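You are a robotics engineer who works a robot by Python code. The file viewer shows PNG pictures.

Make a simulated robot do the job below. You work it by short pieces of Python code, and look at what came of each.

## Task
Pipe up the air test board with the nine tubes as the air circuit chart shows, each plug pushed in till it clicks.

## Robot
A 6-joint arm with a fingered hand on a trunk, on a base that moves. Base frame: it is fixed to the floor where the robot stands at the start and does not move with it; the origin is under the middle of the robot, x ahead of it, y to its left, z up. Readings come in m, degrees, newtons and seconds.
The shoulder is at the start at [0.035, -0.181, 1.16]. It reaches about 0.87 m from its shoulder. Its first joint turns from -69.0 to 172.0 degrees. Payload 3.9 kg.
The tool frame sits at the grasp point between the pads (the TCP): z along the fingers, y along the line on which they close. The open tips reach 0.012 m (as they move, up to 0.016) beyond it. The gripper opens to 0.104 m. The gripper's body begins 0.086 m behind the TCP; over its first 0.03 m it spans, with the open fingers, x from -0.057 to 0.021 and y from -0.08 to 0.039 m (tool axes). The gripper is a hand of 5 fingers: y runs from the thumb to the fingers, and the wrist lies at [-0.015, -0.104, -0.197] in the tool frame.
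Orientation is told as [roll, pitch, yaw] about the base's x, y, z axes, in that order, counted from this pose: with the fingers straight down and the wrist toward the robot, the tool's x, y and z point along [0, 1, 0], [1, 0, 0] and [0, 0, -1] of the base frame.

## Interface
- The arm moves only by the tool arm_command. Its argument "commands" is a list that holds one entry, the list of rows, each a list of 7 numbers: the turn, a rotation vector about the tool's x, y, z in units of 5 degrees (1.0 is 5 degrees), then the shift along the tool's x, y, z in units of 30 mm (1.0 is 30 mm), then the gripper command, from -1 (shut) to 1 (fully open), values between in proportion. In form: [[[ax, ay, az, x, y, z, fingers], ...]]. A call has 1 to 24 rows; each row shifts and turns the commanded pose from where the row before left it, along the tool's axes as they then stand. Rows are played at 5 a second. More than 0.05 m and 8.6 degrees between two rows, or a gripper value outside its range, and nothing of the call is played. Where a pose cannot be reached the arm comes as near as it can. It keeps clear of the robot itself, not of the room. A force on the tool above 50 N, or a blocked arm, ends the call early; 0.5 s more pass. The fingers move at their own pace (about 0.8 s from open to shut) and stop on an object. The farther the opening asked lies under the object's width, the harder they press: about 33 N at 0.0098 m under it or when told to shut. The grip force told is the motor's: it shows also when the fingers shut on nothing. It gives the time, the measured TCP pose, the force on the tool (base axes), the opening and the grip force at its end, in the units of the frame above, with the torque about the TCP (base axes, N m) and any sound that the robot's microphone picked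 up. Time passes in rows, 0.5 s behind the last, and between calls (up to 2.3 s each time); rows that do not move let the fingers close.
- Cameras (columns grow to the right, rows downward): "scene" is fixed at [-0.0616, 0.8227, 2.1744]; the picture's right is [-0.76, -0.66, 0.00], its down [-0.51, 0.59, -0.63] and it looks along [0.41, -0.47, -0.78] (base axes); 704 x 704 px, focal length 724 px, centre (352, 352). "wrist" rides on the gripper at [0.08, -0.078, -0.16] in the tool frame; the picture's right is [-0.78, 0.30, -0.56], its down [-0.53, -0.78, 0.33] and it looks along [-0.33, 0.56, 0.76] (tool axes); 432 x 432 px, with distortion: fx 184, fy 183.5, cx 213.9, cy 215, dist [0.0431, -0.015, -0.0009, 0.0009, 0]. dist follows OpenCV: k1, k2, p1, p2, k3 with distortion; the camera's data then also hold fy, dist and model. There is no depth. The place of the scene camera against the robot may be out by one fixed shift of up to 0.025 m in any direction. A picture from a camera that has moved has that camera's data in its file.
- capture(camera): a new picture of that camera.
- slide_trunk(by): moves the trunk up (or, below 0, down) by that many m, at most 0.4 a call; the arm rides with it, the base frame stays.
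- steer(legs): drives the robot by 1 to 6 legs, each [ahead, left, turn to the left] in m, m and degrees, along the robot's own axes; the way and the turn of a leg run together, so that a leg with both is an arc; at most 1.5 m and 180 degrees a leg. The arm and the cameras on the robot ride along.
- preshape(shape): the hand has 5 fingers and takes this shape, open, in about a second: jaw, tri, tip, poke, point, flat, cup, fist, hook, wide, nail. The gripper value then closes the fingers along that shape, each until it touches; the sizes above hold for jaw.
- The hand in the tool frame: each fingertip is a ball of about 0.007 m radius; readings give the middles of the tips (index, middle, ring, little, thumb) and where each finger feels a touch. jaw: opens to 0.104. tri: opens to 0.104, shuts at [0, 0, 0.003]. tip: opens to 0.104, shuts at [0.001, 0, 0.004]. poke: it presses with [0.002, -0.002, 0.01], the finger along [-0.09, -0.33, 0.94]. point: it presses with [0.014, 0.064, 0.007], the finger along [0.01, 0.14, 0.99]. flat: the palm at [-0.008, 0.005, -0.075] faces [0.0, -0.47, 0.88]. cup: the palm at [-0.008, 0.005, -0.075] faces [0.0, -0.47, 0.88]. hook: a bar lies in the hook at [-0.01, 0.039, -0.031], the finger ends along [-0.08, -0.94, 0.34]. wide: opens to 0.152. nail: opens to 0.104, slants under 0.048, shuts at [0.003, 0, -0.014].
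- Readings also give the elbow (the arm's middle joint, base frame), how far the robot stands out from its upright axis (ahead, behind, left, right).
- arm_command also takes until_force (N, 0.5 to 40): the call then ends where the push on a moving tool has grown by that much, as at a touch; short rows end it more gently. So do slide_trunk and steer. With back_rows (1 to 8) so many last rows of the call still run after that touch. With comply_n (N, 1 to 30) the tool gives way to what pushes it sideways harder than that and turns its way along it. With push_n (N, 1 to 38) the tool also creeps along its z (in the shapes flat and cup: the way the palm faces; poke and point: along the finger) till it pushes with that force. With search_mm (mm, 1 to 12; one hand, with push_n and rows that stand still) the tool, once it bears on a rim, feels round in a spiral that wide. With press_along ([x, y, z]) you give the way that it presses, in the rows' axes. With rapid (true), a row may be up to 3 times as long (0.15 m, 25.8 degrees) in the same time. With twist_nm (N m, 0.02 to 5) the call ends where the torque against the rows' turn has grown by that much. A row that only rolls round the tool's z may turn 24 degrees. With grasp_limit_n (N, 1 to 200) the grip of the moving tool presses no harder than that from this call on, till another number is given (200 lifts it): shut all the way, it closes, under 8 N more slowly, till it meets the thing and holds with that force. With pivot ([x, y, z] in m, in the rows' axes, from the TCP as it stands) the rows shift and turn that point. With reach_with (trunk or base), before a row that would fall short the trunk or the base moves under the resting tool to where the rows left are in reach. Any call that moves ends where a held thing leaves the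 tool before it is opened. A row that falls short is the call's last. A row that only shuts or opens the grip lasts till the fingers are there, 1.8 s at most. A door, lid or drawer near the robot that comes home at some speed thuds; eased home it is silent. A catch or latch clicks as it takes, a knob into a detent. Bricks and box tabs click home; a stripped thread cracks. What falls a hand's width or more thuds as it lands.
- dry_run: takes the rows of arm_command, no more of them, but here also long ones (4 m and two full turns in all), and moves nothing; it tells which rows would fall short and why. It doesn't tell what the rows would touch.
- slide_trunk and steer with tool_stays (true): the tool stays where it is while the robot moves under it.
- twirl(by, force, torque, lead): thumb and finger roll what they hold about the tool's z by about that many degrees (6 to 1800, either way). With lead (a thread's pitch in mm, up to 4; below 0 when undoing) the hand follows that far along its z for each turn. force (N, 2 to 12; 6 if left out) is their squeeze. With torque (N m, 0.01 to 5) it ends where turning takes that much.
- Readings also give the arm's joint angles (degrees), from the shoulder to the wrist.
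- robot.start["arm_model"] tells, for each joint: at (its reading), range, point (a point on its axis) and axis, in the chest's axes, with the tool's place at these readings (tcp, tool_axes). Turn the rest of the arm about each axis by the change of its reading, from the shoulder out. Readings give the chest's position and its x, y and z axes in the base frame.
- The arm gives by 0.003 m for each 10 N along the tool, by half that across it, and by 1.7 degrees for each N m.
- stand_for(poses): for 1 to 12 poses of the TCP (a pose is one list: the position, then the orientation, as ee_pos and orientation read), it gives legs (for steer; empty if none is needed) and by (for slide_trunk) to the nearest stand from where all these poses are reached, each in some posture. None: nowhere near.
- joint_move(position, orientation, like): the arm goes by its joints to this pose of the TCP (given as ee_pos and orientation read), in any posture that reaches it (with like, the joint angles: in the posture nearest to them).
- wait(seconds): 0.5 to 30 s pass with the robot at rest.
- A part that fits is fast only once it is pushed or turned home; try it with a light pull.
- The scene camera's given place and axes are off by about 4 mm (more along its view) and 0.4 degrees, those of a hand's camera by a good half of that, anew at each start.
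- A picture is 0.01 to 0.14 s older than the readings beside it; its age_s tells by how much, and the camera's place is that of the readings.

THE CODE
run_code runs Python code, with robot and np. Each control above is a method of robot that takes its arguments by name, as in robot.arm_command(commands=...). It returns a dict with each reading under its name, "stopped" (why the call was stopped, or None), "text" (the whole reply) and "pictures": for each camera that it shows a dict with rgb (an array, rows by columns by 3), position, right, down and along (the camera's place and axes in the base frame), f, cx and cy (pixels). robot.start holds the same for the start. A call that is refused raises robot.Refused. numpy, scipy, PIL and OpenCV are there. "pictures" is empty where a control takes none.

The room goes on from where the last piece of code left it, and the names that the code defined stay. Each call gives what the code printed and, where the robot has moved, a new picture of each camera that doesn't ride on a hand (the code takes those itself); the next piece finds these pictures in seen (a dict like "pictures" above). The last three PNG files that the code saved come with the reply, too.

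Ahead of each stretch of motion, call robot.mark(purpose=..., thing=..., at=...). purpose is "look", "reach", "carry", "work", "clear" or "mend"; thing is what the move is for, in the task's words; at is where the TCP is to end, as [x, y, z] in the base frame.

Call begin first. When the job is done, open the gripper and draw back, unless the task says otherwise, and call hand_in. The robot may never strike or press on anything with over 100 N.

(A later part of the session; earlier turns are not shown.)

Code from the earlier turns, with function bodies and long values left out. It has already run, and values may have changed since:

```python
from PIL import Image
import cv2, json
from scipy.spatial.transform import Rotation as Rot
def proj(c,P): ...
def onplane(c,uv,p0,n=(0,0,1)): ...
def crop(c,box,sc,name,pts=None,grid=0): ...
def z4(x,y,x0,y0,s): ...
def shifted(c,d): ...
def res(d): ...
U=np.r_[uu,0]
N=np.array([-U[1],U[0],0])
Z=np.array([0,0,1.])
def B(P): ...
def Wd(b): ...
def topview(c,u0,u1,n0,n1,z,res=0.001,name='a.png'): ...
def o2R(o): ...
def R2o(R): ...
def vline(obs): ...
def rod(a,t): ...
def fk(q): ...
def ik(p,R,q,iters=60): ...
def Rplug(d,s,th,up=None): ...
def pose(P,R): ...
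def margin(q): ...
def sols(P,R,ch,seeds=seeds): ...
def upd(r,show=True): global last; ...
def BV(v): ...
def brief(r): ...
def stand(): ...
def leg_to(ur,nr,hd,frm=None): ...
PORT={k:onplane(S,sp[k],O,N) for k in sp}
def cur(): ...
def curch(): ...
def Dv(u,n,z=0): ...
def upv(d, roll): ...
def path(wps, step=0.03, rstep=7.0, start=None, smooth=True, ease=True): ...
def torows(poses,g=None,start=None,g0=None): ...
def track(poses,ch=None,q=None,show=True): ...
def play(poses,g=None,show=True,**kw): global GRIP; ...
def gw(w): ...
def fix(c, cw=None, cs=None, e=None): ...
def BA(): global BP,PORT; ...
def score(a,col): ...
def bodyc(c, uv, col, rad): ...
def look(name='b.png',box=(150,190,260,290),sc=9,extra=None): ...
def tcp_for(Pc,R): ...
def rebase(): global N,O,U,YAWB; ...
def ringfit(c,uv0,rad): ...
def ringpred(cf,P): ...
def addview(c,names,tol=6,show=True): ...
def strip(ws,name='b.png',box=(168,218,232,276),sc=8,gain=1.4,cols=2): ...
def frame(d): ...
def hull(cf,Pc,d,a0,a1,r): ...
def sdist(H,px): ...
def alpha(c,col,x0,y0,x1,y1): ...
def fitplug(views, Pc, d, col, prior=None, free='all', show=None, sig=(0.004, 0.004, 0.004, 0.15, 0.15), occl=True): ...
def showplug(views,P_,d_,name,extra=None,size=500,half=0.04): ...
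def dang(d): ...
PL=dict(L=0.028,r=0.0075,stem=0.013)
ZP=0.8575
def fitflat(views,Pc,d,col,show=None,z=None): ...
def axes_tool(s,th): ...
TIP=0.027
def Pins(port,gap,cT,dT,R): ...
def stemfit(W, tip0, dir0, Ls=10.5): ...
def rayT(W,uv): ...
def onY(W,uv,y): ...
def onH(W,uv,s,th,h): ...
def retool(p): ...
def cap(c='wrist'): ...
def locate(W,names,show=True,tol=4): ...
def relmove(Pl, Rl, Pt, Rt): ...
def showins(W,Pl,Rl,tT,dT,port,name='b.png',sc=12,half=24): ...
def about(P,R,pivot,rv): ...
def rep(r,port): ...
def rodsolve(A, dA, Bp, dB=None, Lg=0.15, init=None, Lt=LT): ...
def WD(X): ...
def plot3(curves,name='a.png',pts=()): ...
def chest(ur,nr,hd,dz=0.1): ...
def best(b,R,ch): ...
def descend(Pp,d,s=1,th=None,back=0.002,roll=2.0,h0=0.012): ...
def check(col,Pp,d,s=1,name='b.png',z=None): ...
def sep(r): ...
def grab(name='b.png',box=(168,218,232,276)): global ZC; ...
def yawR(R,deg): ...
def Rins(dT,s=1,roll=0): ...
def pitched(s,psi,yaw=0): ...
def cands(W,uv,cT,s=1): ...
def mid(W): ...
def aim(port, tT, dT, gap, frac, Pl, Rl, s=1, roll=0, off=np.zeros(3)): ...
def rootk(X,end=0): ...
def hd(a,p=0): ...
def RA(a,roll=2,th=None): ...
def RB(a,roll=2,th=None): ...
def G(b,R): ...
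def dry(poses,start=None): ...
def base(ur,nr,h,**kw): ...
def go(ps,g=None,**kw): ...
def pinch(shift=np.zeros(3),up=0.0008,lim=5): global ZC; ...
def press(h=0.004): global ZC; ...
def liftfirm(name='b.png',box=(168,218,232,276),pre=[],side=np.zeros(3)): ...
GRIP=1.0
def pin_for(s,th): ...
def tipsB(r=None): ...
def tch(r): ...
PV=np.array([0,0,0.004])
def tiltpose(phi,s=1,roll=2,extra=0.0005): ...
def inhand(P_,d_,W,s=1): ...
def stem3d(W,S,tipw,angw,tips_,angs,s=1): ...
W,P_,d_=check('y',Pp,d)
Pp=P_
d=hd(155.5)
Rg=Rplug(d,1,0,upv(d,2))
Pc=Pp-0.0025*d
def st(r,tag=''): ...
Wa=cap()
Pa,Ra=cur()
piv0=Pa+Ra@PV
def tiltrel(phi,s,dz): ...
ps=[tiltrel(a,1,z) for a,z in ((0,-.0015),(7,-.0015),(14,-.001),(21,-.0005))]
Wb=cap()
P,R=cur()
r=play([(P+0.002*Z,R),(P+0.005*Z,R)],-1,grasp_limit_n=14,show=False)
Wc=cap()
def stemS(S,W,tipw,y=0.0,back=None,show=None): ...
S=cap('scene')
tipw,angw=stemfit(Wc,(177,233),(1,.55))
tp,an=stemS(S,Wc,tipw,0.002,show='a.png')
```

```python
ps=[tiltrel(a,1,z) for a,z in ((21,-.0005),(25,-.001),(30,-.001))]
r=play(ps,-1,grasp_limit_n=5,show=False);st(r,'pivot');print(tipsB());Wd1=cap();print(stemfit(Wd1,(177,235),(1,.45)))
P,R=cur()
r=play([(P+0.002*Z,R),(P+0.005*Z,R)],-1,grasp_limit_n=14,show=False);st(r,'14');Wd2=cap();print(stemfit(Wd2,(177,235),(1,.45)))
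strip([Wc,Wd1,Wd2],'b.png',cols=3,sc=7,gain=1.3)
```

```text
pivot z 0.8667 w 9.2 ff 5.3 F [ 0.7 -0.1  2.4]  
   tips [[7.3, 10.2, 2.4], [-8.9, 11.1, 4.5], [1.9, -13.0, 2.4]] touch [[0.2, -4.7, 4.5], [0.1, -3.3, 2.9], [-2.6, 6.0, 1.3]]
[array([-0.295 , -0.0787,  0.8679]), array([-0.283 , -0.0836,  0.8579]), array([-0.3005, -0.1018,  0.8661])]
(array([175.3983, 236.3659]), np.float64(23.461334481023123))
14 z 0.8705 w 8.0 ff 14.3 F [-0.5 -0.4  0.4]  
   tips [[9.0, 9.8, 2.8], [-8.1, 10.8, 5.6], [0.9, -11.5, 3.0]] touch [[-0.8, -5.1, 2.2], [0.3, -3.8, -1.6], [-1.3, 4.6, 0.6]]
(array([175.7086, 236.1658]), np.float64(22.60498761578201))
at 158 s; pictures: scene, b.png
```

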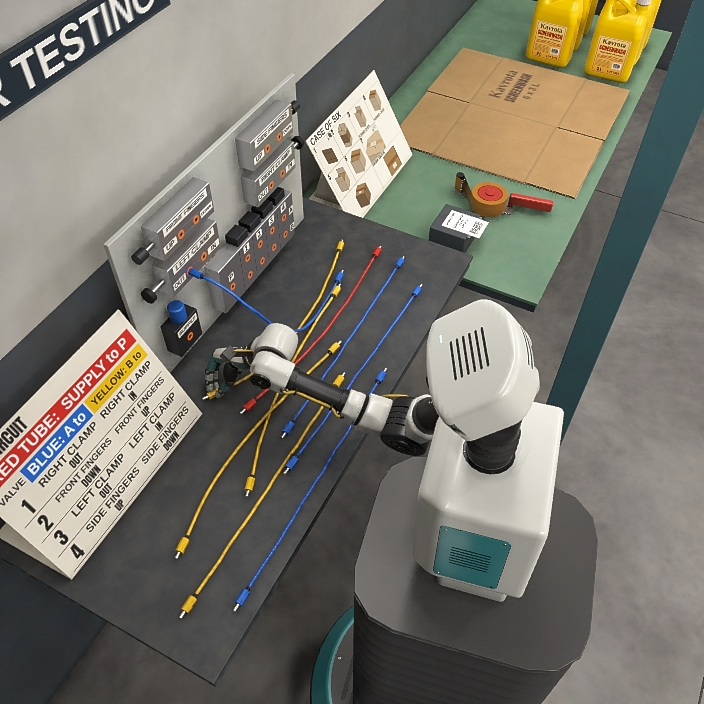

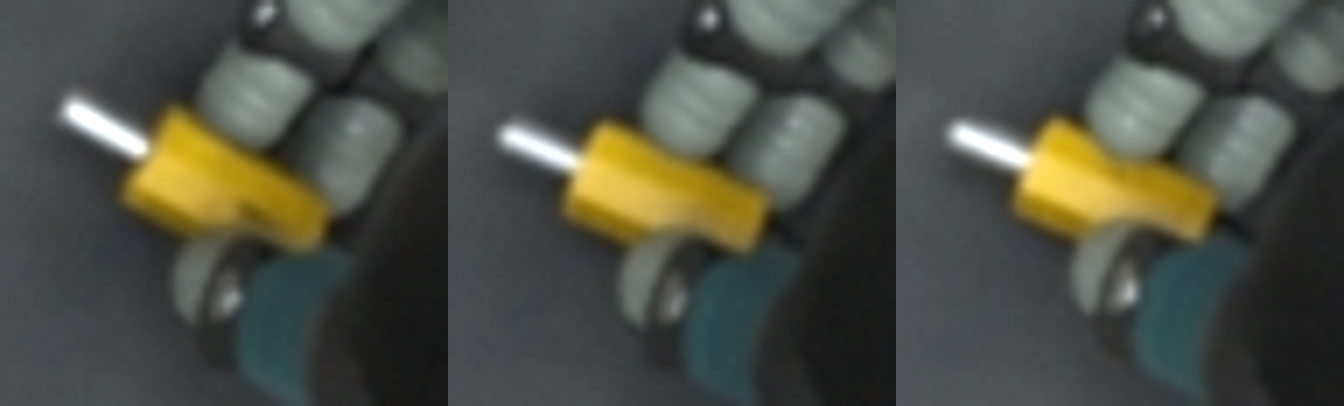

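```python
P,R=cur()
r=play([(P,R)]*2,-1,grasp_limit_n=22,show=False);st(r,'22');We1=cap();print(stemfit(We1,(176,236),(1,.45)))
r=upd(robot.wait(seconds=1.0),False);st(r,'wait');We2=cap();tipw,angw=stemfit(We2,(176,236),(1,.45));print(tipw,angw)
strip([Wd2,We1,We2],'b.png',cols=3,sc=7,gain=1.3)
S=cap('scene');tp,an=stemS(S,We2,tipw,0.0,show='a.png');print(tp,an)
T,dd=stem3d(We2,S,tipw,angw,tp,an)
```

```text
22 z 0.8707 w 6.3 ff 22.4 F [-0.4 -0.6  0.5]  
   tips [[9.3, 7.9, 2.4], [-5.0, 11.5, 5.0], [0.9, -11.5, 3.0]] touch [[-1.7, -4.4, 2.5], [0.1, -3.2, -0.2], [-0.6, 4.1, 1.2]]
(array([173.8965, 238.0135]), np.float64(19.11055383210302))
wait z 0.8716 w 5.4 ff 16.9 F [-0.7 -1.1  3.9]  
   tips [[7.5, 6.1, 1.5], [-7.8, 9.1, 3.9], [2.0, -6.2, 1.1]] touch [None, [2.3, -4.0, 4.2], [-5.5, -1.2, 7.6]]
[177.9539 237.9962] 28.1300447088814
[202.6464 399.3939] -23.915233235154474
tip [-0.3227 -0.0748  0.8578] tool [21.6  3.5 29.5] res [0.4 0.4]
   in hand c [ 0.8 -2.6 13.5] theta 37.6 yaw 13.1 world pitch -7.6
at 160 s; pictures: scene, b.png, a.png
```

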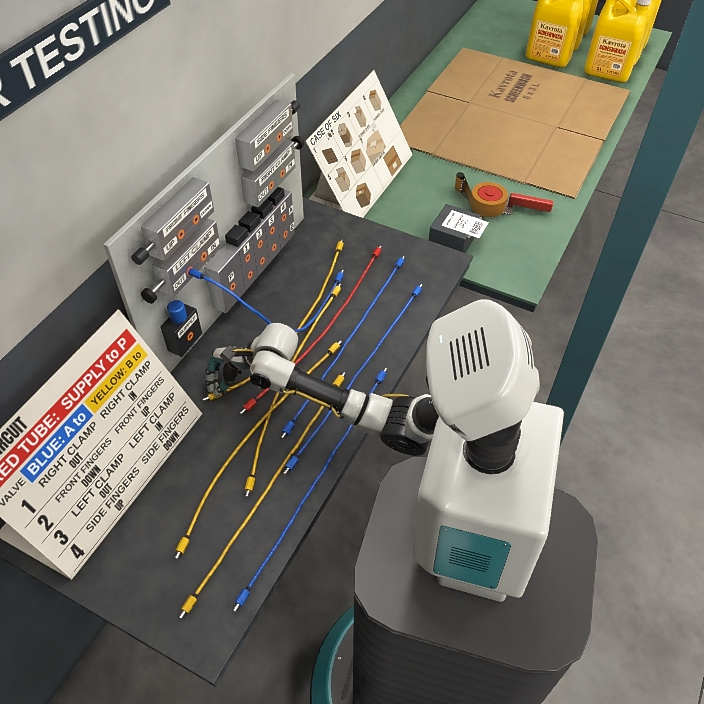

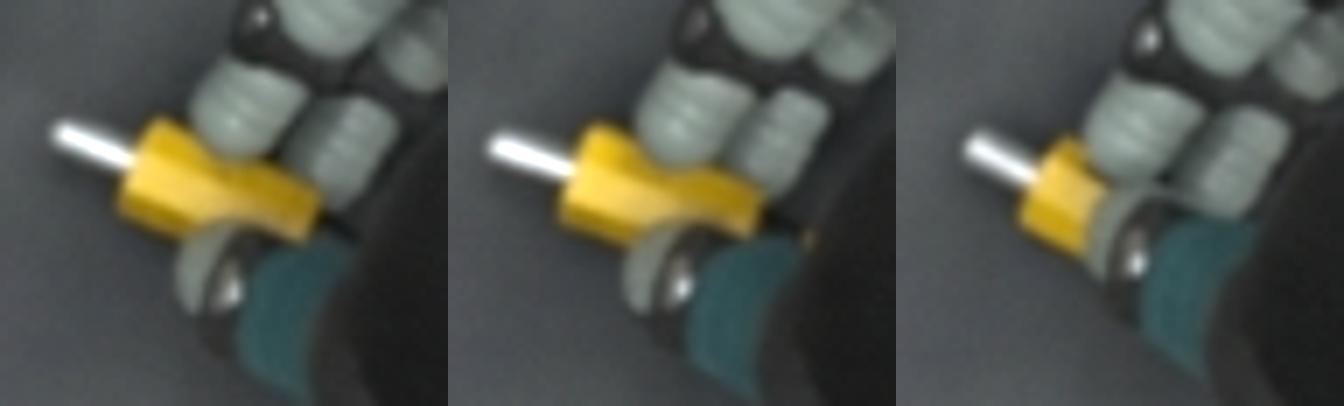

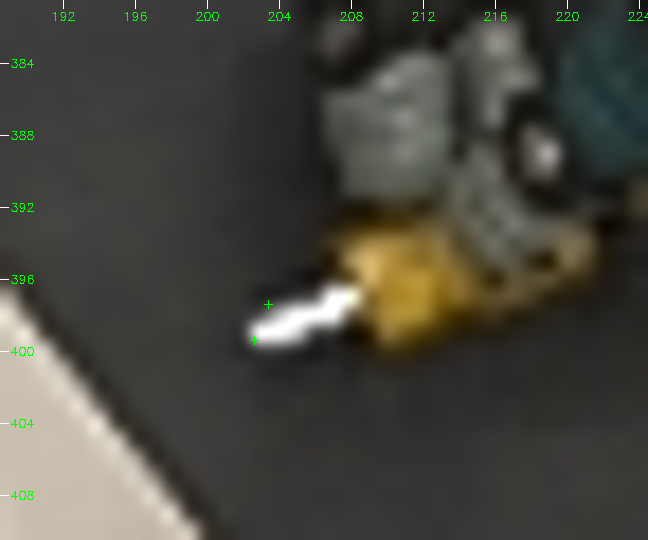

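```python
robot.mark(purpose='mend',thing='yellow tube plug',at=(Pp+0.004*Z).tolist())
P,R=cur()
Rg=Rplug(d,1,0,upv(d,2));Pc=Pp-0.001*d
ps=[(P+0.003*Z,R)]+path([(tcp_for(Pc+0.009*Z,Rg),Rg)],step=0.01,rstep=7.5,start=(P+0.003*Z,R))
r=go(ps,gw(0.023),until_force=6)
W,P_,d_=check('y',Pp,d);print(B(P_),np.degrees(np.arctan2(d_@N,d_@U)))
```

```text
t 161.3 B [-0.2979 -0.0878  0.87  ] o [0.1, 1.7, -11.1] F(u,n,z) [ 0.4 -0.2  0.1] w 0.0233 ff 0.1 q [ 31   1  77 -19 -78  35] | stop: None {"joints allow a turn about the tool's z of": [70.0, -110.0]}
   plug vs pinch: fwd 0.0019 y -0.0041 up -0.0092 yaw -3.5
[-0.3007 -0.0925  0.8575] 158.7484052972625
at 161 s; pictures: scene, b.png
```

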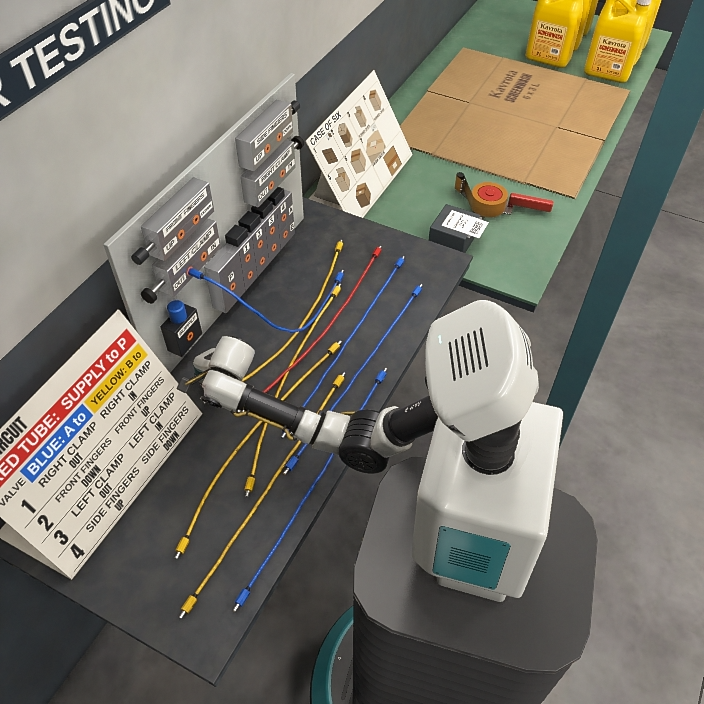

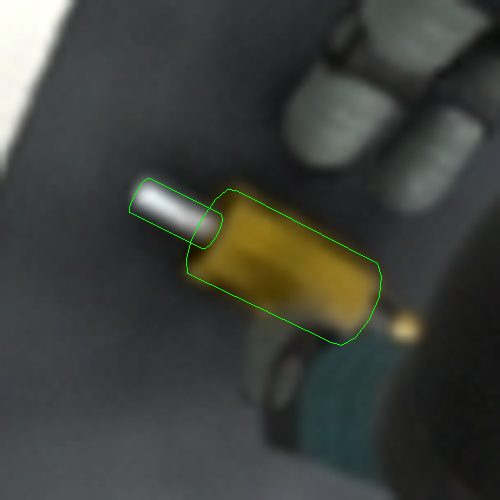

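```python
Pp=P_;d=hd(160)
def tripod(Pp,d,s=1,back=0.001,phi=20,lim=14,roll=2):
    global Ra,piv0
    Rg=Rplug(d,s,0,upv(d,roll*s));Pc=Pp-back*d;P,R=cur();wps=[]
    if P[2]>0.872 or np.linalg.norm((P-tcp_for(Pc,Rg))[:2])>0.002: wps.append((tcp_for(Pc+0.008*Z,Rg),Rg))
    wps.append((tcp_for(Pc-0.004*Z,Rg),Rg))
    r=play(path(wps,step=0.006,rstep=4,ease=False,smooth=False),GRIP,until_force=2.0,show=False);st(r,'touch')
    assert r['stopped'] and r['ee_pos'][2]<0.8655
    P,R=cur()
    r=play([(P+0.0003*Z,R)]*2,[GRIP,-1],grasp_limit_n=5,show=False);st(r,'close');Wa=cap()
    assert r['grip_width']>0.007
    Pa,Ra=cur();piv0=Pa+Ra@PV
    ps=[tiltrel(a,s,z) for a,z in ((0,-.0015),(phi/3,-.0015),(phi*2/3,-.001),(phi,-.0005))]
    r=play(ps,-1,show=False);st(r,'pivot');Wb=cap()
    P,R=cur()
    r=play([(P+0.002*Z,R),(P+0.005*Z,R)],-1,grasp_limit_n=lim,show=False);st(r,'firm');Wc=cap()
    return [Wa,Wb,Wc]
Ws=tripod(Pp,d)
for w in Ws: print(stemfit(w,(178,233),(1,.55)))
strip(Ws,'b.png',cols=3,sc=7,gain=1.3)
```

```text
touch z 0.8620 w 23.3 ff 0.1 F [-0.2  1.   1. ] stopped in row 4: the force on the tool changed by 
   tips [[9.0, 18.2, 4.9], [-8.4, 18.9, 3.5], [-0.3, -20.2, 2.5]] touch [[2.2, 0.4, 7.8], None, None]
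close z 0.8630 w 11.0 ff 4.7 F [ 0.4  0.  -0.6]  
   tips [[9.1, 11.4, 4.2], [-9.6, 11.7, 4.7], [0.3, -13.5, 2.9]] touch [[0.2, -4.5, -0.5], [1.2, -4.7, -0.5], [-0.8, 5.2, 0.2]]
pivot z 0.8665 w 11.4 ff 5.1 F [0.3 1.4 1.7]  
   tips [[7.8, 11.6, 4.4], [-9.6, 10.5, 3.7], [0.3, -13.5, 2.9]] touch [[1.4, -4.0, -0.5], [0.7, -3.6, 1.3], [0.0, 4.2, 0.4]]
firm z 0.8690 w 9.7 ff 14.4 F [-0.6  0.5  0.5]  
   tips [[9.5, 11.8, 3.5], [-9.6, 10.5, 3.7], [-0.3, -13.2, 2.7]] touch [[-0.6, -5.1, 0.4], [0.5, -3.8, 0.3], [0.1, 5.6, -0.3]]
(array([179.1149, 231.3886]), np.float64(33.03385769387409))
(array([177.1419, 233.5226]), np.float64(28.437303356063964))
(array([176.8118, 233.5023]), np.float64(27.509580435338545))
at 166 s; pictures: scene, b.png
```

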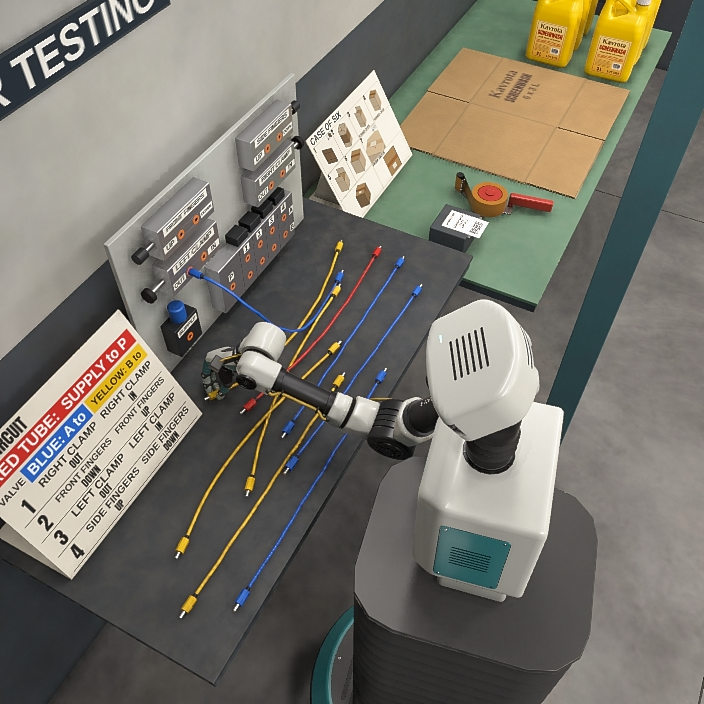

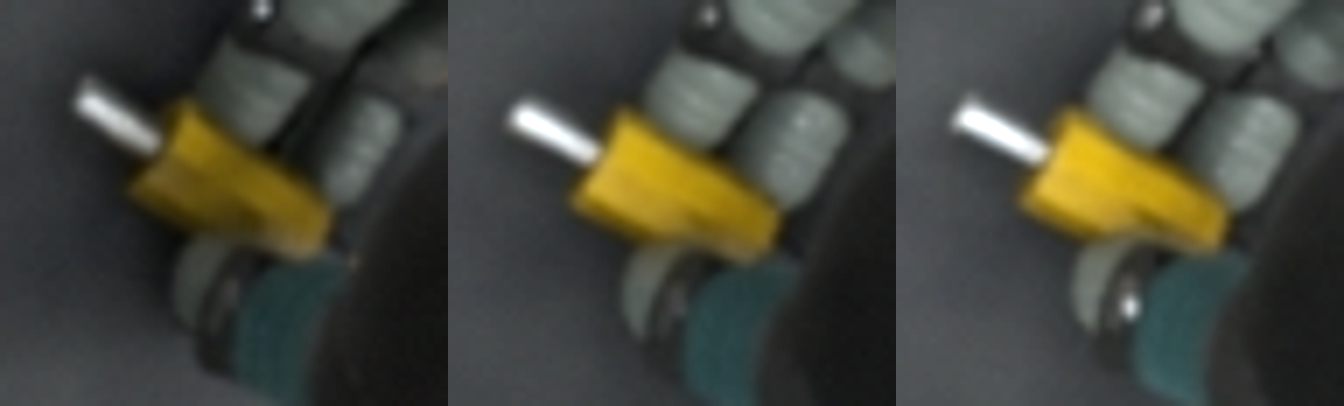

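```python
P,R=cur()
r=play([(P+h*Z,R) for h in (.001,.002,.004,.006,.008)],-1,grasp_limit_n=24,show=False);st(r,'24');We1=cap();print(stemfit(We1,(177,233),(1,.5)))
P,R=cur()
r=play([(P+h*Z,R) for h in (.003,.006,.010,.014,.018)],-1,show=False);st(r,'lift');We2=cap();tipw,angw=stemfit(We2,(177,233),(1,.5));print(tipw,angw)
strip([Ws[2],We1,We2],'b.png',cols=3,sc=7,gain=1.3)
```

```text
24 z 0.8775 w 7.9 ff 23.9 F [ 0.3  0.2 -0.1]  
   tips [[7.8, 10.6, 4.0], [-11.7, 9.3, 3.6], [-0.7, -12.6, 4.2]] touch [[0.0, -3.7, -1.1], [0.3, -3.5, -0.2], [-0.5, 4.8, -0.8]]
(array([178.3284, 233.2539]), np.float64(30.221995461722997))
lift z 0.8952 w 6.6 ff 17.0 F [ 0.6 -0.1  0.1]  
   tips [[9.9, 9.8, 3.8], [-8.7, 11.0, 3.1], [1.2, -12.1, 2.5]] touch [[-1.0, -3.6, 0.5], [1.5, -2.7, 1.0], [0.1, 5.5, 0.7]]
[172.6828 236.452 ] 18.46895576305117
at 169 s; pictures: scene, b.png
```

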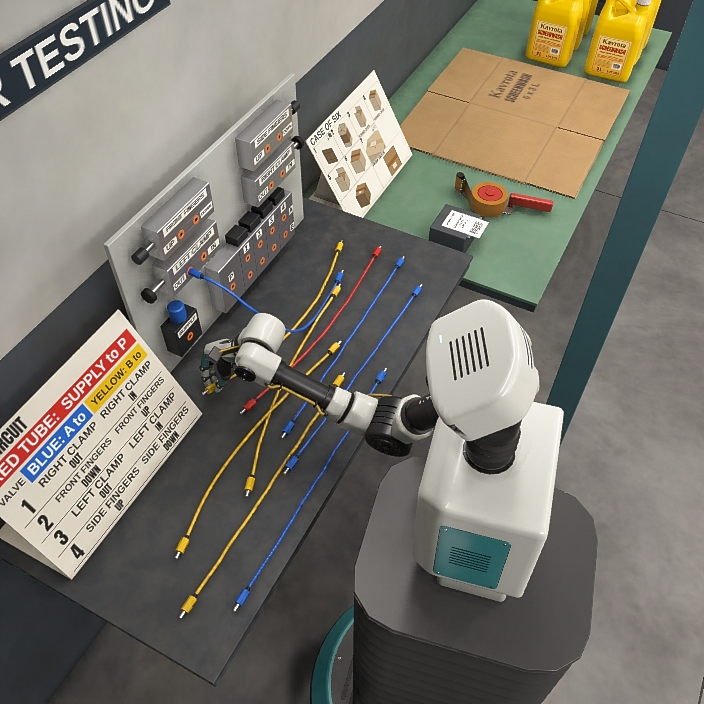

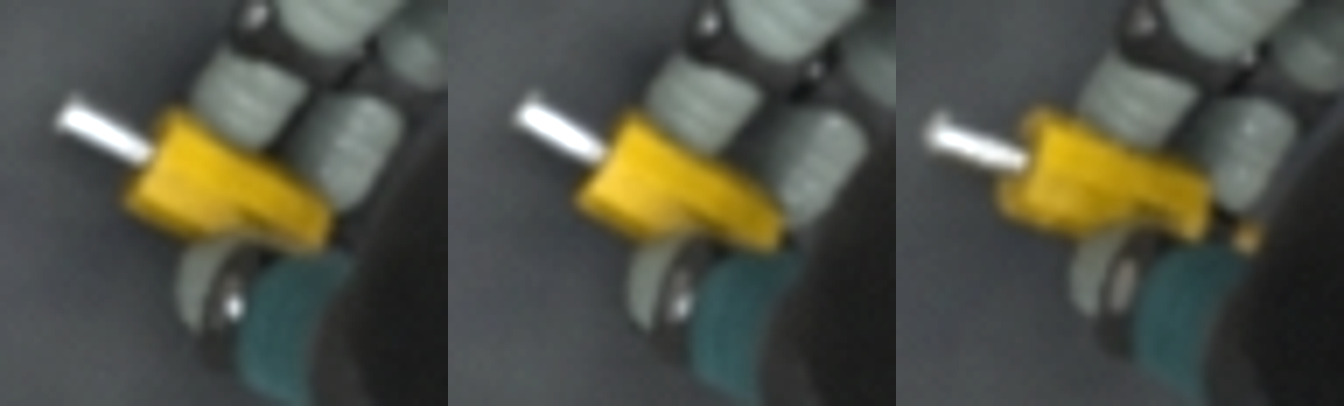

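```python
P,R=cur()
r=play([(P-h*Z,R) for h in (.006,.014,.022,.027)],-1,grasp_limit_n=10,until_force=3,show=False);st(r,'down');We3=cap();print(stemfit(We3,(174,236),(1,.4)))
strip([We2,We3],'b.png',cols=2,sc=8,gain=1.3)
```

```text
down z 0.8695 w 5.6 ff 6.7 F [ 0.3  0.5 -0.5]  
   tips [[8.6, 9.4, 3.8], [-8.7, 11.0, 3.1], [1.0, -12.4, 3.0]] touch [[0.6, -3.6, -0.2], [2.6, -2.7, 1.9], [0.9, 4.5, 0.1]]
(array([171.8125, 237.7118]), np.float64(16.63054467455726))
at 170 s; pictures: scene, b.png
```

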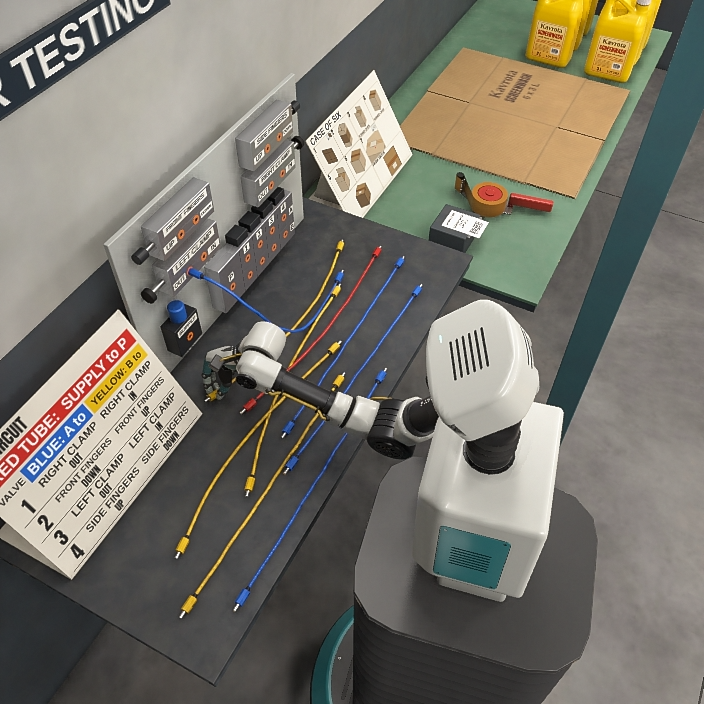

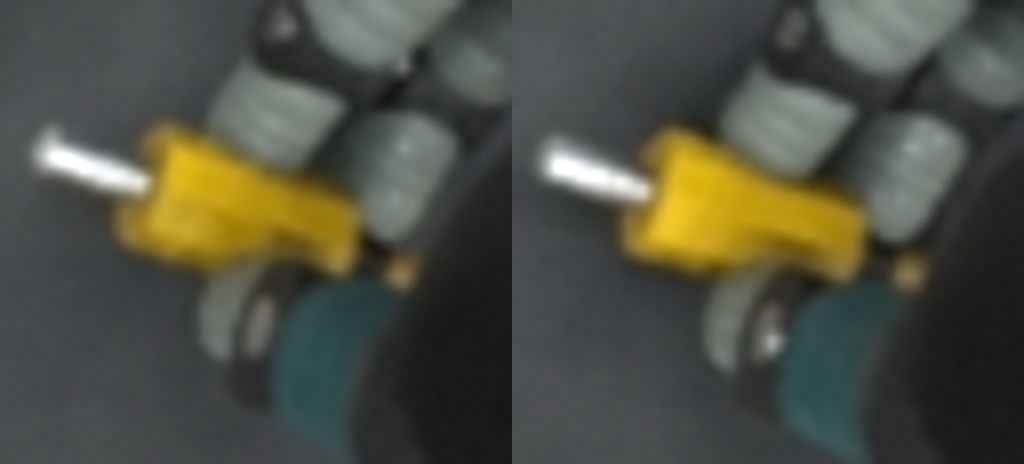

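```python
W_=Ws[0];P_,d_=fitflat([W_],Pp,d,'y');c,dT=inhand(P_,d_,W_)
Wf=fix(W_);tips=W_['tcp']+W_['tips']@W_['R'].T
showplug([W_],P_,d_,'a.png',extra=tips[[0,1,4]],size=800)
for y in (-.001,0,.001): print(np.round(onY(W_,(179.1,231.4),y)*1000,1))
print(PL)
ims=[np.clip(cv2.resize(w['rgb'][222:268,165:225],None,fx=11,fy=11,interpolation=cv2.INTER_LANCZOS4)*1.2,0,255).astype(np.uint8) for w in (Ws[2],We1,We2,We3)]
Image.fromarray(np.vstack([np.hstack(ims[:2]),np.hstack(ims[2:])])).save('b.png')
```

```text
in hand c [ 2.7 -0.8  5.9] theta -0.2 yaw -1.0 world pitch 0.0
[30.9 -1.   3.7]
[30.3  0.   5.8]
[29.8  1.   7.9]
{'L': 0.028, 'r': 0.0075, 'stem': 0.013}
at 170 s; pictures: a.png, b.png
```

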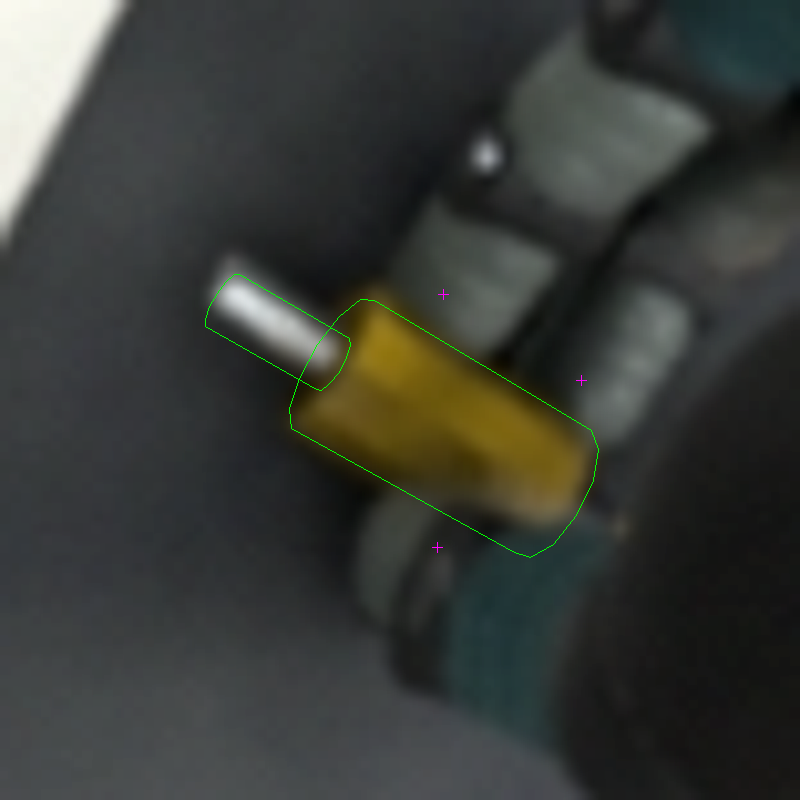

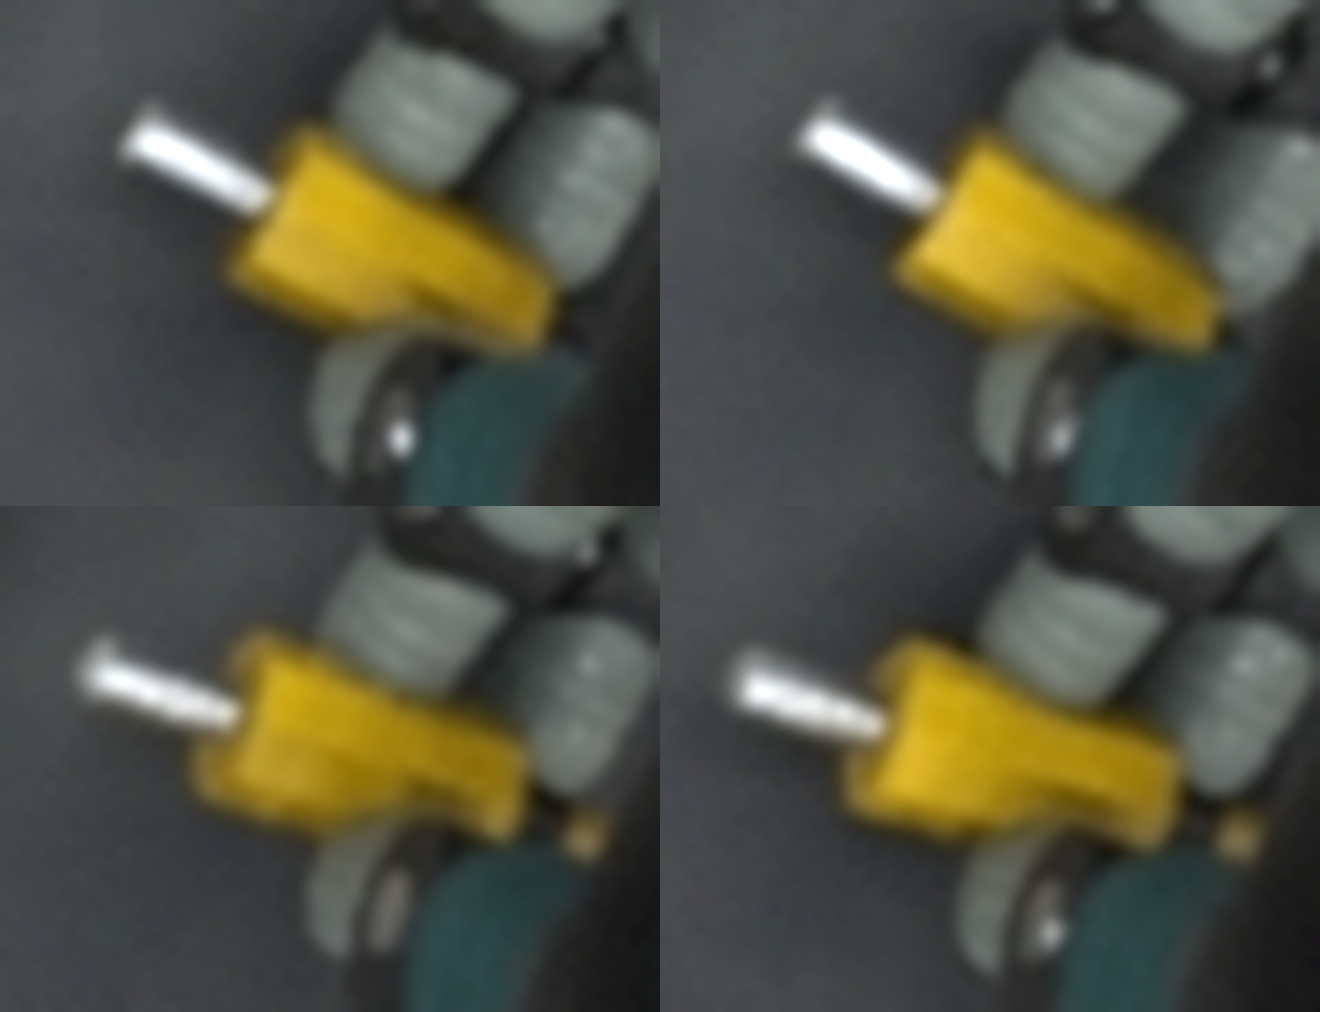

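```python
robot.mark(purpose='mend',thing='yellow tube plug',at=(Pp+0.004*Z).tolist())
P,R=cur()
r=play([(P-0.002*Z,R),(P-0.002*Z,R)],[-1,gw(0.023)],show=False)
P,R=cur();Pg=Pp+0.005*d
Rg=Rplug(d,1,0,upv(d,2))
r=go(path([(tcp_for(Pg+0.006*Z,Rg),Rg)],step=0.01,rstep=7.5),GRIP,until_force=4,show=False)
W,P_,d_=check('y',Pg,d);print(B(P_),np.degrees(np.arctan2(d_@N,d_@U)))
tipw,angw=stemfit(W,proj(fix(W),P_+TIP*d_)[0],(1,.6));Tw=onplane(fix(W),tipw,ZP);print(tipw,angw,B(Tw),np.round(W['R'].T@(Tw-W['tcp'])*1000,1),'read-vs-pic',BV(cur()[0]-W['tcp']))
```

```text
plug vs pinch: fwd -0.0001 y -0.0001 up -0.0074 yaw -6.4
[-0.3062 -0.0911  0.8575] 166.40480158580561
[176.8758 238.3812] 20.784751825900265 [-0.3338 -0.0858  0.8575] [27.7 -5.1 11.6] read-vs-pic [-0.0003 -0.0001 -0.0008]
at 173 s; pictures: scene, b.png
```

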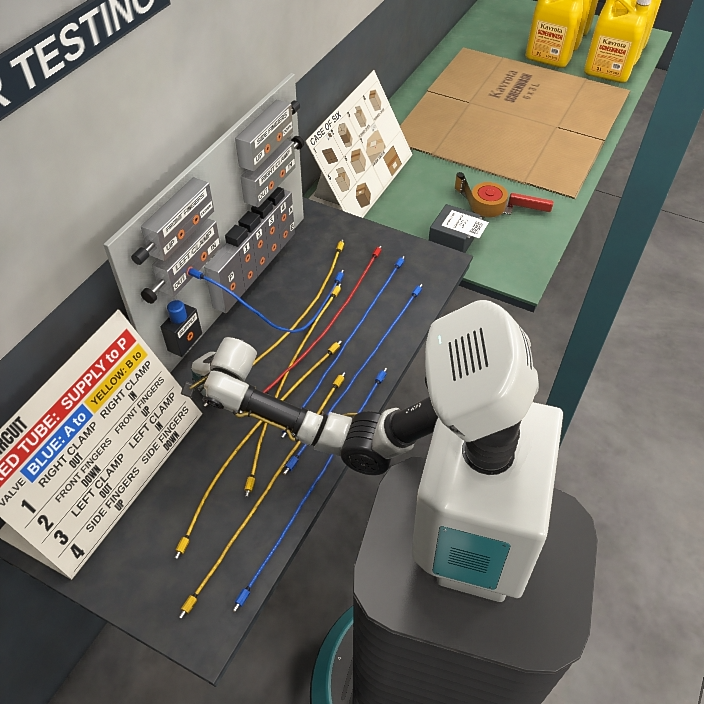

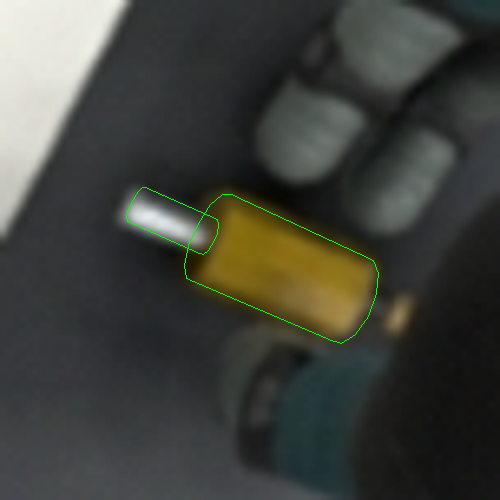

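```python
Pp=P_;d=hd(169)
def touchdown(Pp,d,s=1,back=-0.001,roll=2):
    Rg=Rplug(d,s,0,upv(d,roll*s));Pc=Pp-back*d;P,R=cur();wps=[]
    if P[2]>0.872 or np.linalg.norm((P-tcp_for(Pc,Rg))[:2])>0.002 or Rot.from_matrix(R.T@Rg).magnitude()>0.06: wps.append((tcp_for(Pc+0.006*Z,Rg),Rg))
    wps.append((tcp_for(Pc-0.004*Z,Rg),Rg))
    r=play(path(wps,step=0.006,rstep=5,ease=False,smooth=False),GRIP,until_force=2.0,show=False);st(r,'touch')
    assert r['stopped'] and r['ee_pos'][2]<0.8655
def axial(W,Pp,d,col,s=1,show=None):
    P_,d_=fitflat([W],Pp,d,col,show=show,z=W['tcp'][2]-0.0055);c,dT=inhand(P_,d_,W,s);return c,dT
def closepivot(s,phi,lim=14,shift=np.zeros(3)):
    global Ra,piv0
    P,R=cur()
    r=play([(P+0.0003*Z+shift,R)]*2,[GRIP,-1],grasp_limit_n=5,show=False);st(r,'close');Wa=cap()
    assert r['grip_width']>0.007
    Pa,Ra=cur();piv0=Pa+Ra@PV;k=int(np.ceil(phi/7.6))
    ps=[tiltrel(phi*i/k,s,-.0015+.001*max(i-1,0)/(k-1)) for i in range(k+1)]
    r=play(ps,-1,show=False);st(r,'pivot');Wb=cap()
    P,R=cur()
    r=play([(P+0.002*Z,R),(P+0.005*Z,R)],-1,grasp_limit_n=lim,show=False);st(r,'firm');Wc=cap()
    return [Wa,Wb,Wc]
touchdown(Pp,d)
Wt=cap();c,dT=axial(Wt,Pp,d,'y',show='a.png');tipw,angw=stemfit(Wt,proj(fix(Wt),Pp+TIP*d)[0],(1,.6));print(tipw,angw,onH(Wt,tipw,1,0,-0.0055))
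```

```text
touch z 0.8618 w 23.4 ff 0.2 F [ 1.5 -0.5  0.5] stopped in row 4: the force on the tool changed by 
   tips [[8.2, 18.0, 4.4], [-8.5, 19.3, 3.9], [-0.4, -20.2, 2.9]] touch [[-1.7, 3.1, 7.5], None, None]
   in hand c [-0.  -1.3  5.5] theta -0.0 yaw 1.8 world pitch 0.0
[180.8438 233.7421] 30.795933652866733 [ 0.0278 -0.0014  0.0055]
at 174 s; pictures: scene, a.png
```

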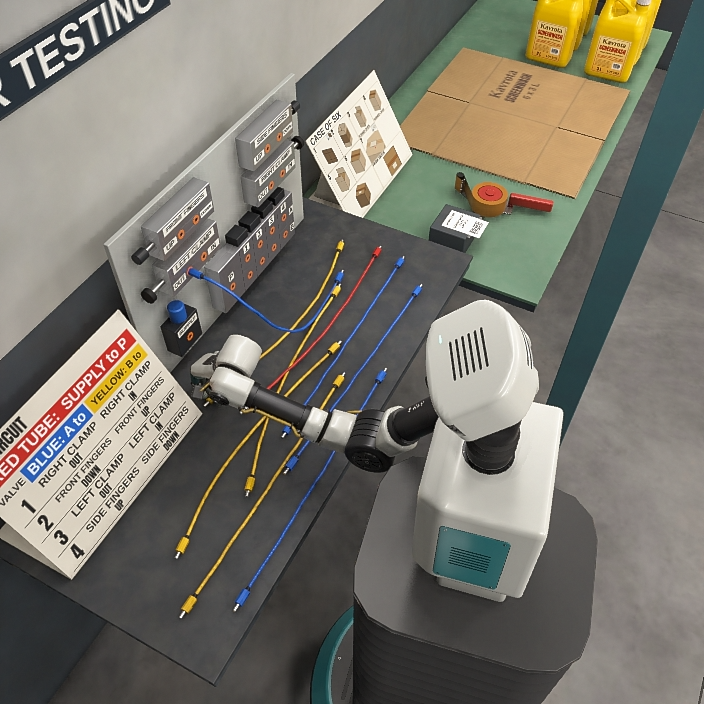

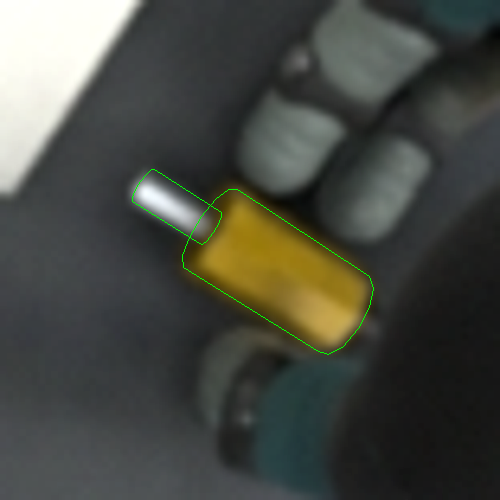

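```python
robot.mark(purpose='work',thing='yellow tube plug',at=(Pp+0.010*Z).tolist())
Ws=closepivot(1,25,14,shift=0.001*d)
for w in Ws: print(stemfit(w,(180,235),(1,.55)))
strip(Ws,'b.png',cols=3,sc=7,gain=1.3)
```

```text
close z 0.8630 w 9.4 ff 5.0 F [0.4 0.9 0.9]  
   tips [[9.2, 11.6, 4.6], [-8.8, 12.3, 5.3], [0.1, -14.0, 2.7]] touch [[-0.4, -4.3, 0.3], [-0.3, -4.6, -1.0], [0.6, 6.7, 0.3]]
pivot z 0.8665 w 9.6 ff 4.8 F [-0.3  0.3  1.5]  
   tips [[9.3, 12.7, 5.4], [-9.2, 11.4, 4.8], [0.1, -14.0, 2.7]] touch [[-0.4, -6.8, -1.0], [-0.5, -3.6, 1.5], [-0.6, 6.2, 0.3]]
firm z 0.8690 w 7.3 ff 14.1 F [-0.1  0.1 -0.4]  
   tips [[9.6, 10.8, 4.6], [-8.7, 10.1, 3.0], [-0.6, -12.0, 3.0]] touch [[-1.4, -4.2, 0.6], [-1.1, -2.2, 0.6], [-0.8, 5.4, -0.1]]
(array([181.5941, 234.181 ]), np.float64(32.28289096415088))
(array([178.7391, 237.0901]), np.float64(23.7318107644924))
(array([178.8881, 238.136 ]), np.float64(19.75379816466677))
at 178 s; pictures: scene, b.png
```

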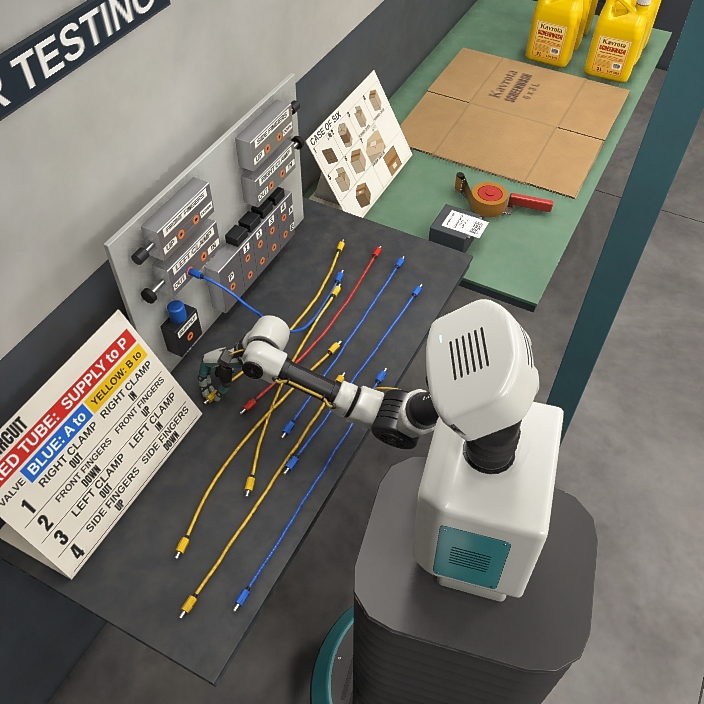

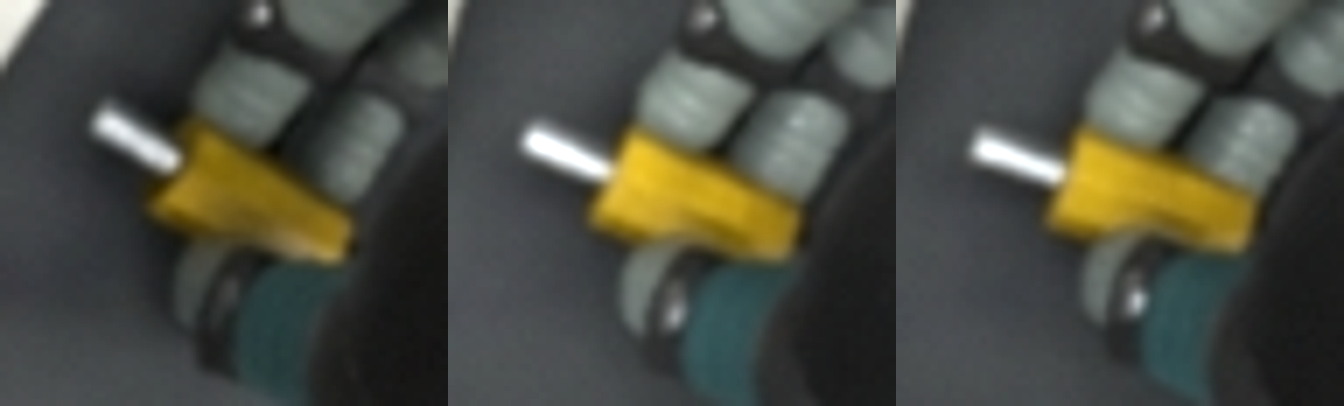

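```python
robot.mark(purpose='carry',thing='yellow tube plug',at=(PORT['LC_IN']-0.05*N).tolist())
P,R=cur()
r=play([(P+h*Z,R) for h in (.002,.005,.009,.014,.020,.026)],-1,grasp_limit_n=18,show=False);st(r,'18');We1=cap();print(stemfit(We1,(179,238),(1,.4)))
strip([Ws[2],We1],'b.png',cols=2,sc=8,gain=1.3)
```

```text
18 z 0.8964 w 7.1 ff 18.4 F [-0.8 -0.   0.1]  
   tips [[8.0, 10.6, 2.6], [-7.6, 9.6, 2.9], [-0.6, -12.0, 3.0]] touch [[0.1, -3.7, 1.3], [-0.2, -1.3, 0.2], [-0.9, 5.1, -0.4]]
(array([178.5134, 238.4109]), np.float64(19.769487023790425))
at 180 s; pictures: scene, b.png
```

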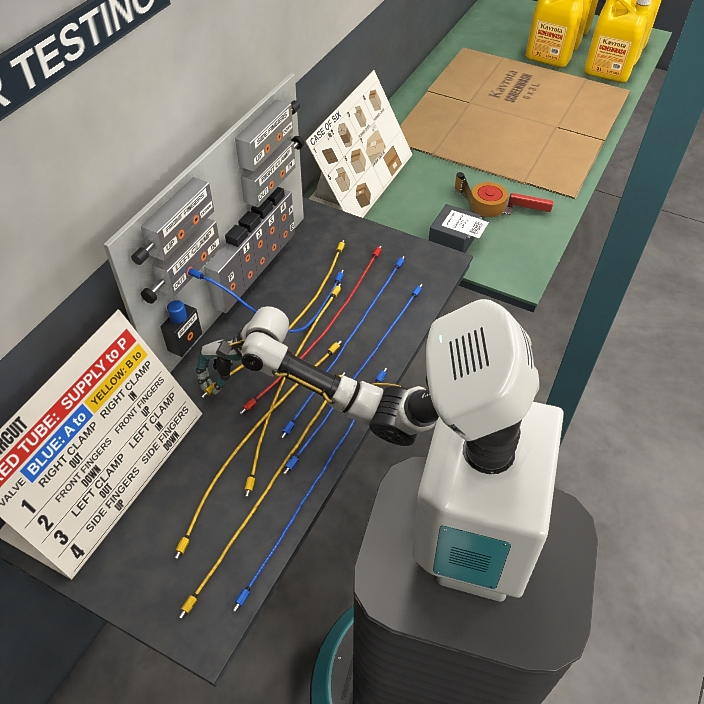

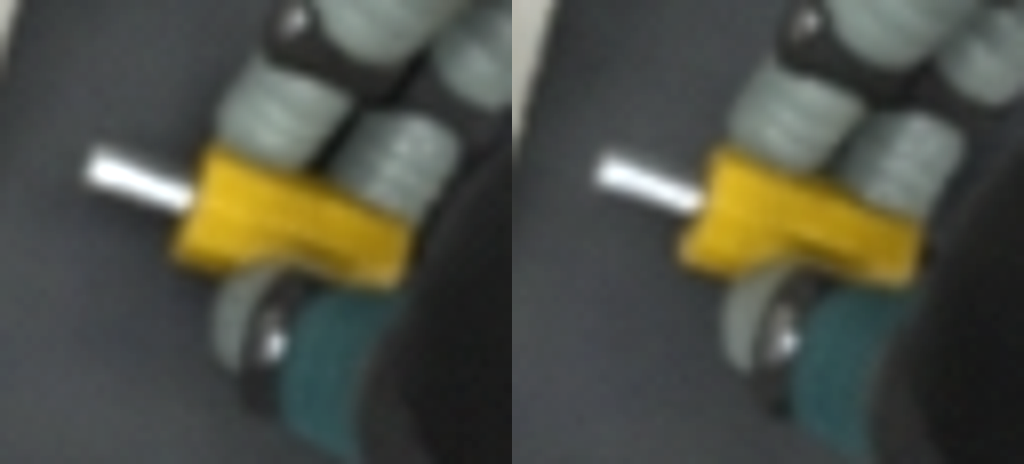

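```python
TH=24;PIN=np.array([-0.001,-0.0007,0.0055])
wA=[G((-.295,-.115,.95),RA(155,2)),G((-.265,-.135,1.03),RA(132,2))]
wB=[G((-.225,-.125,1.12),RA(110,1)),G((-.175,-.085,1.135),RA(95,0)),G((-.145,-.050,1.113),RA(90,0))]
psA=path(wA,step=0.022,rstep=5);psB=path(wB,step=0.022,rstep=5,start=psA[-1])
print(len(psA),len(psB),dry(psA+psB))
r=go(psA,-1);tch(r);W1=cap();print(stemfit(W1,(179,238),(1,.4)))
strip([We1,W1],'b.png',cols=2,sc=8,gain=1.2)
```

```text
9 11 every row is in reach
fingertips at the last pose, as now bent (base frame): [[0.88, 0.149, 1.118], [0.866, 0.146, 1.113], [0.82, 0.15, 1.168], [0.807, 0.148, 1.167], [0.867, 0.169, 1.115]]
t 182.2 B [-0.2631 -0.1351  1.036 ] o [24.3, 2.2, -34.3] F(u,n,z) [ 0.5 -0.  -0.2] w 0.0075 ff 17.9 q [  29    9  112  -10 -102   61] | stop: None {'touch': [[0.0088, 0.0074, 0.0046], [-0.0088, 0.0082, 0.0026], None, None, [-0.0007, -0.0067, 0.0028]], "joints allow a turn about the tool's z of": [30.0, -160.0]}
   tips [[8.0, 10.6, 2.6], [-7.6, 9.6, 2.9], [0.0, -12.0, 2.8]] touch [[0.8, -3.2, 2.0], [-1.2, -1.4, -0.3], [-0.7, 5.3, 0.0]]
(array([178.682 , 237.4511]), np.float64(19.617655790641756))
at 182 s; pictures: scene, b.png
```

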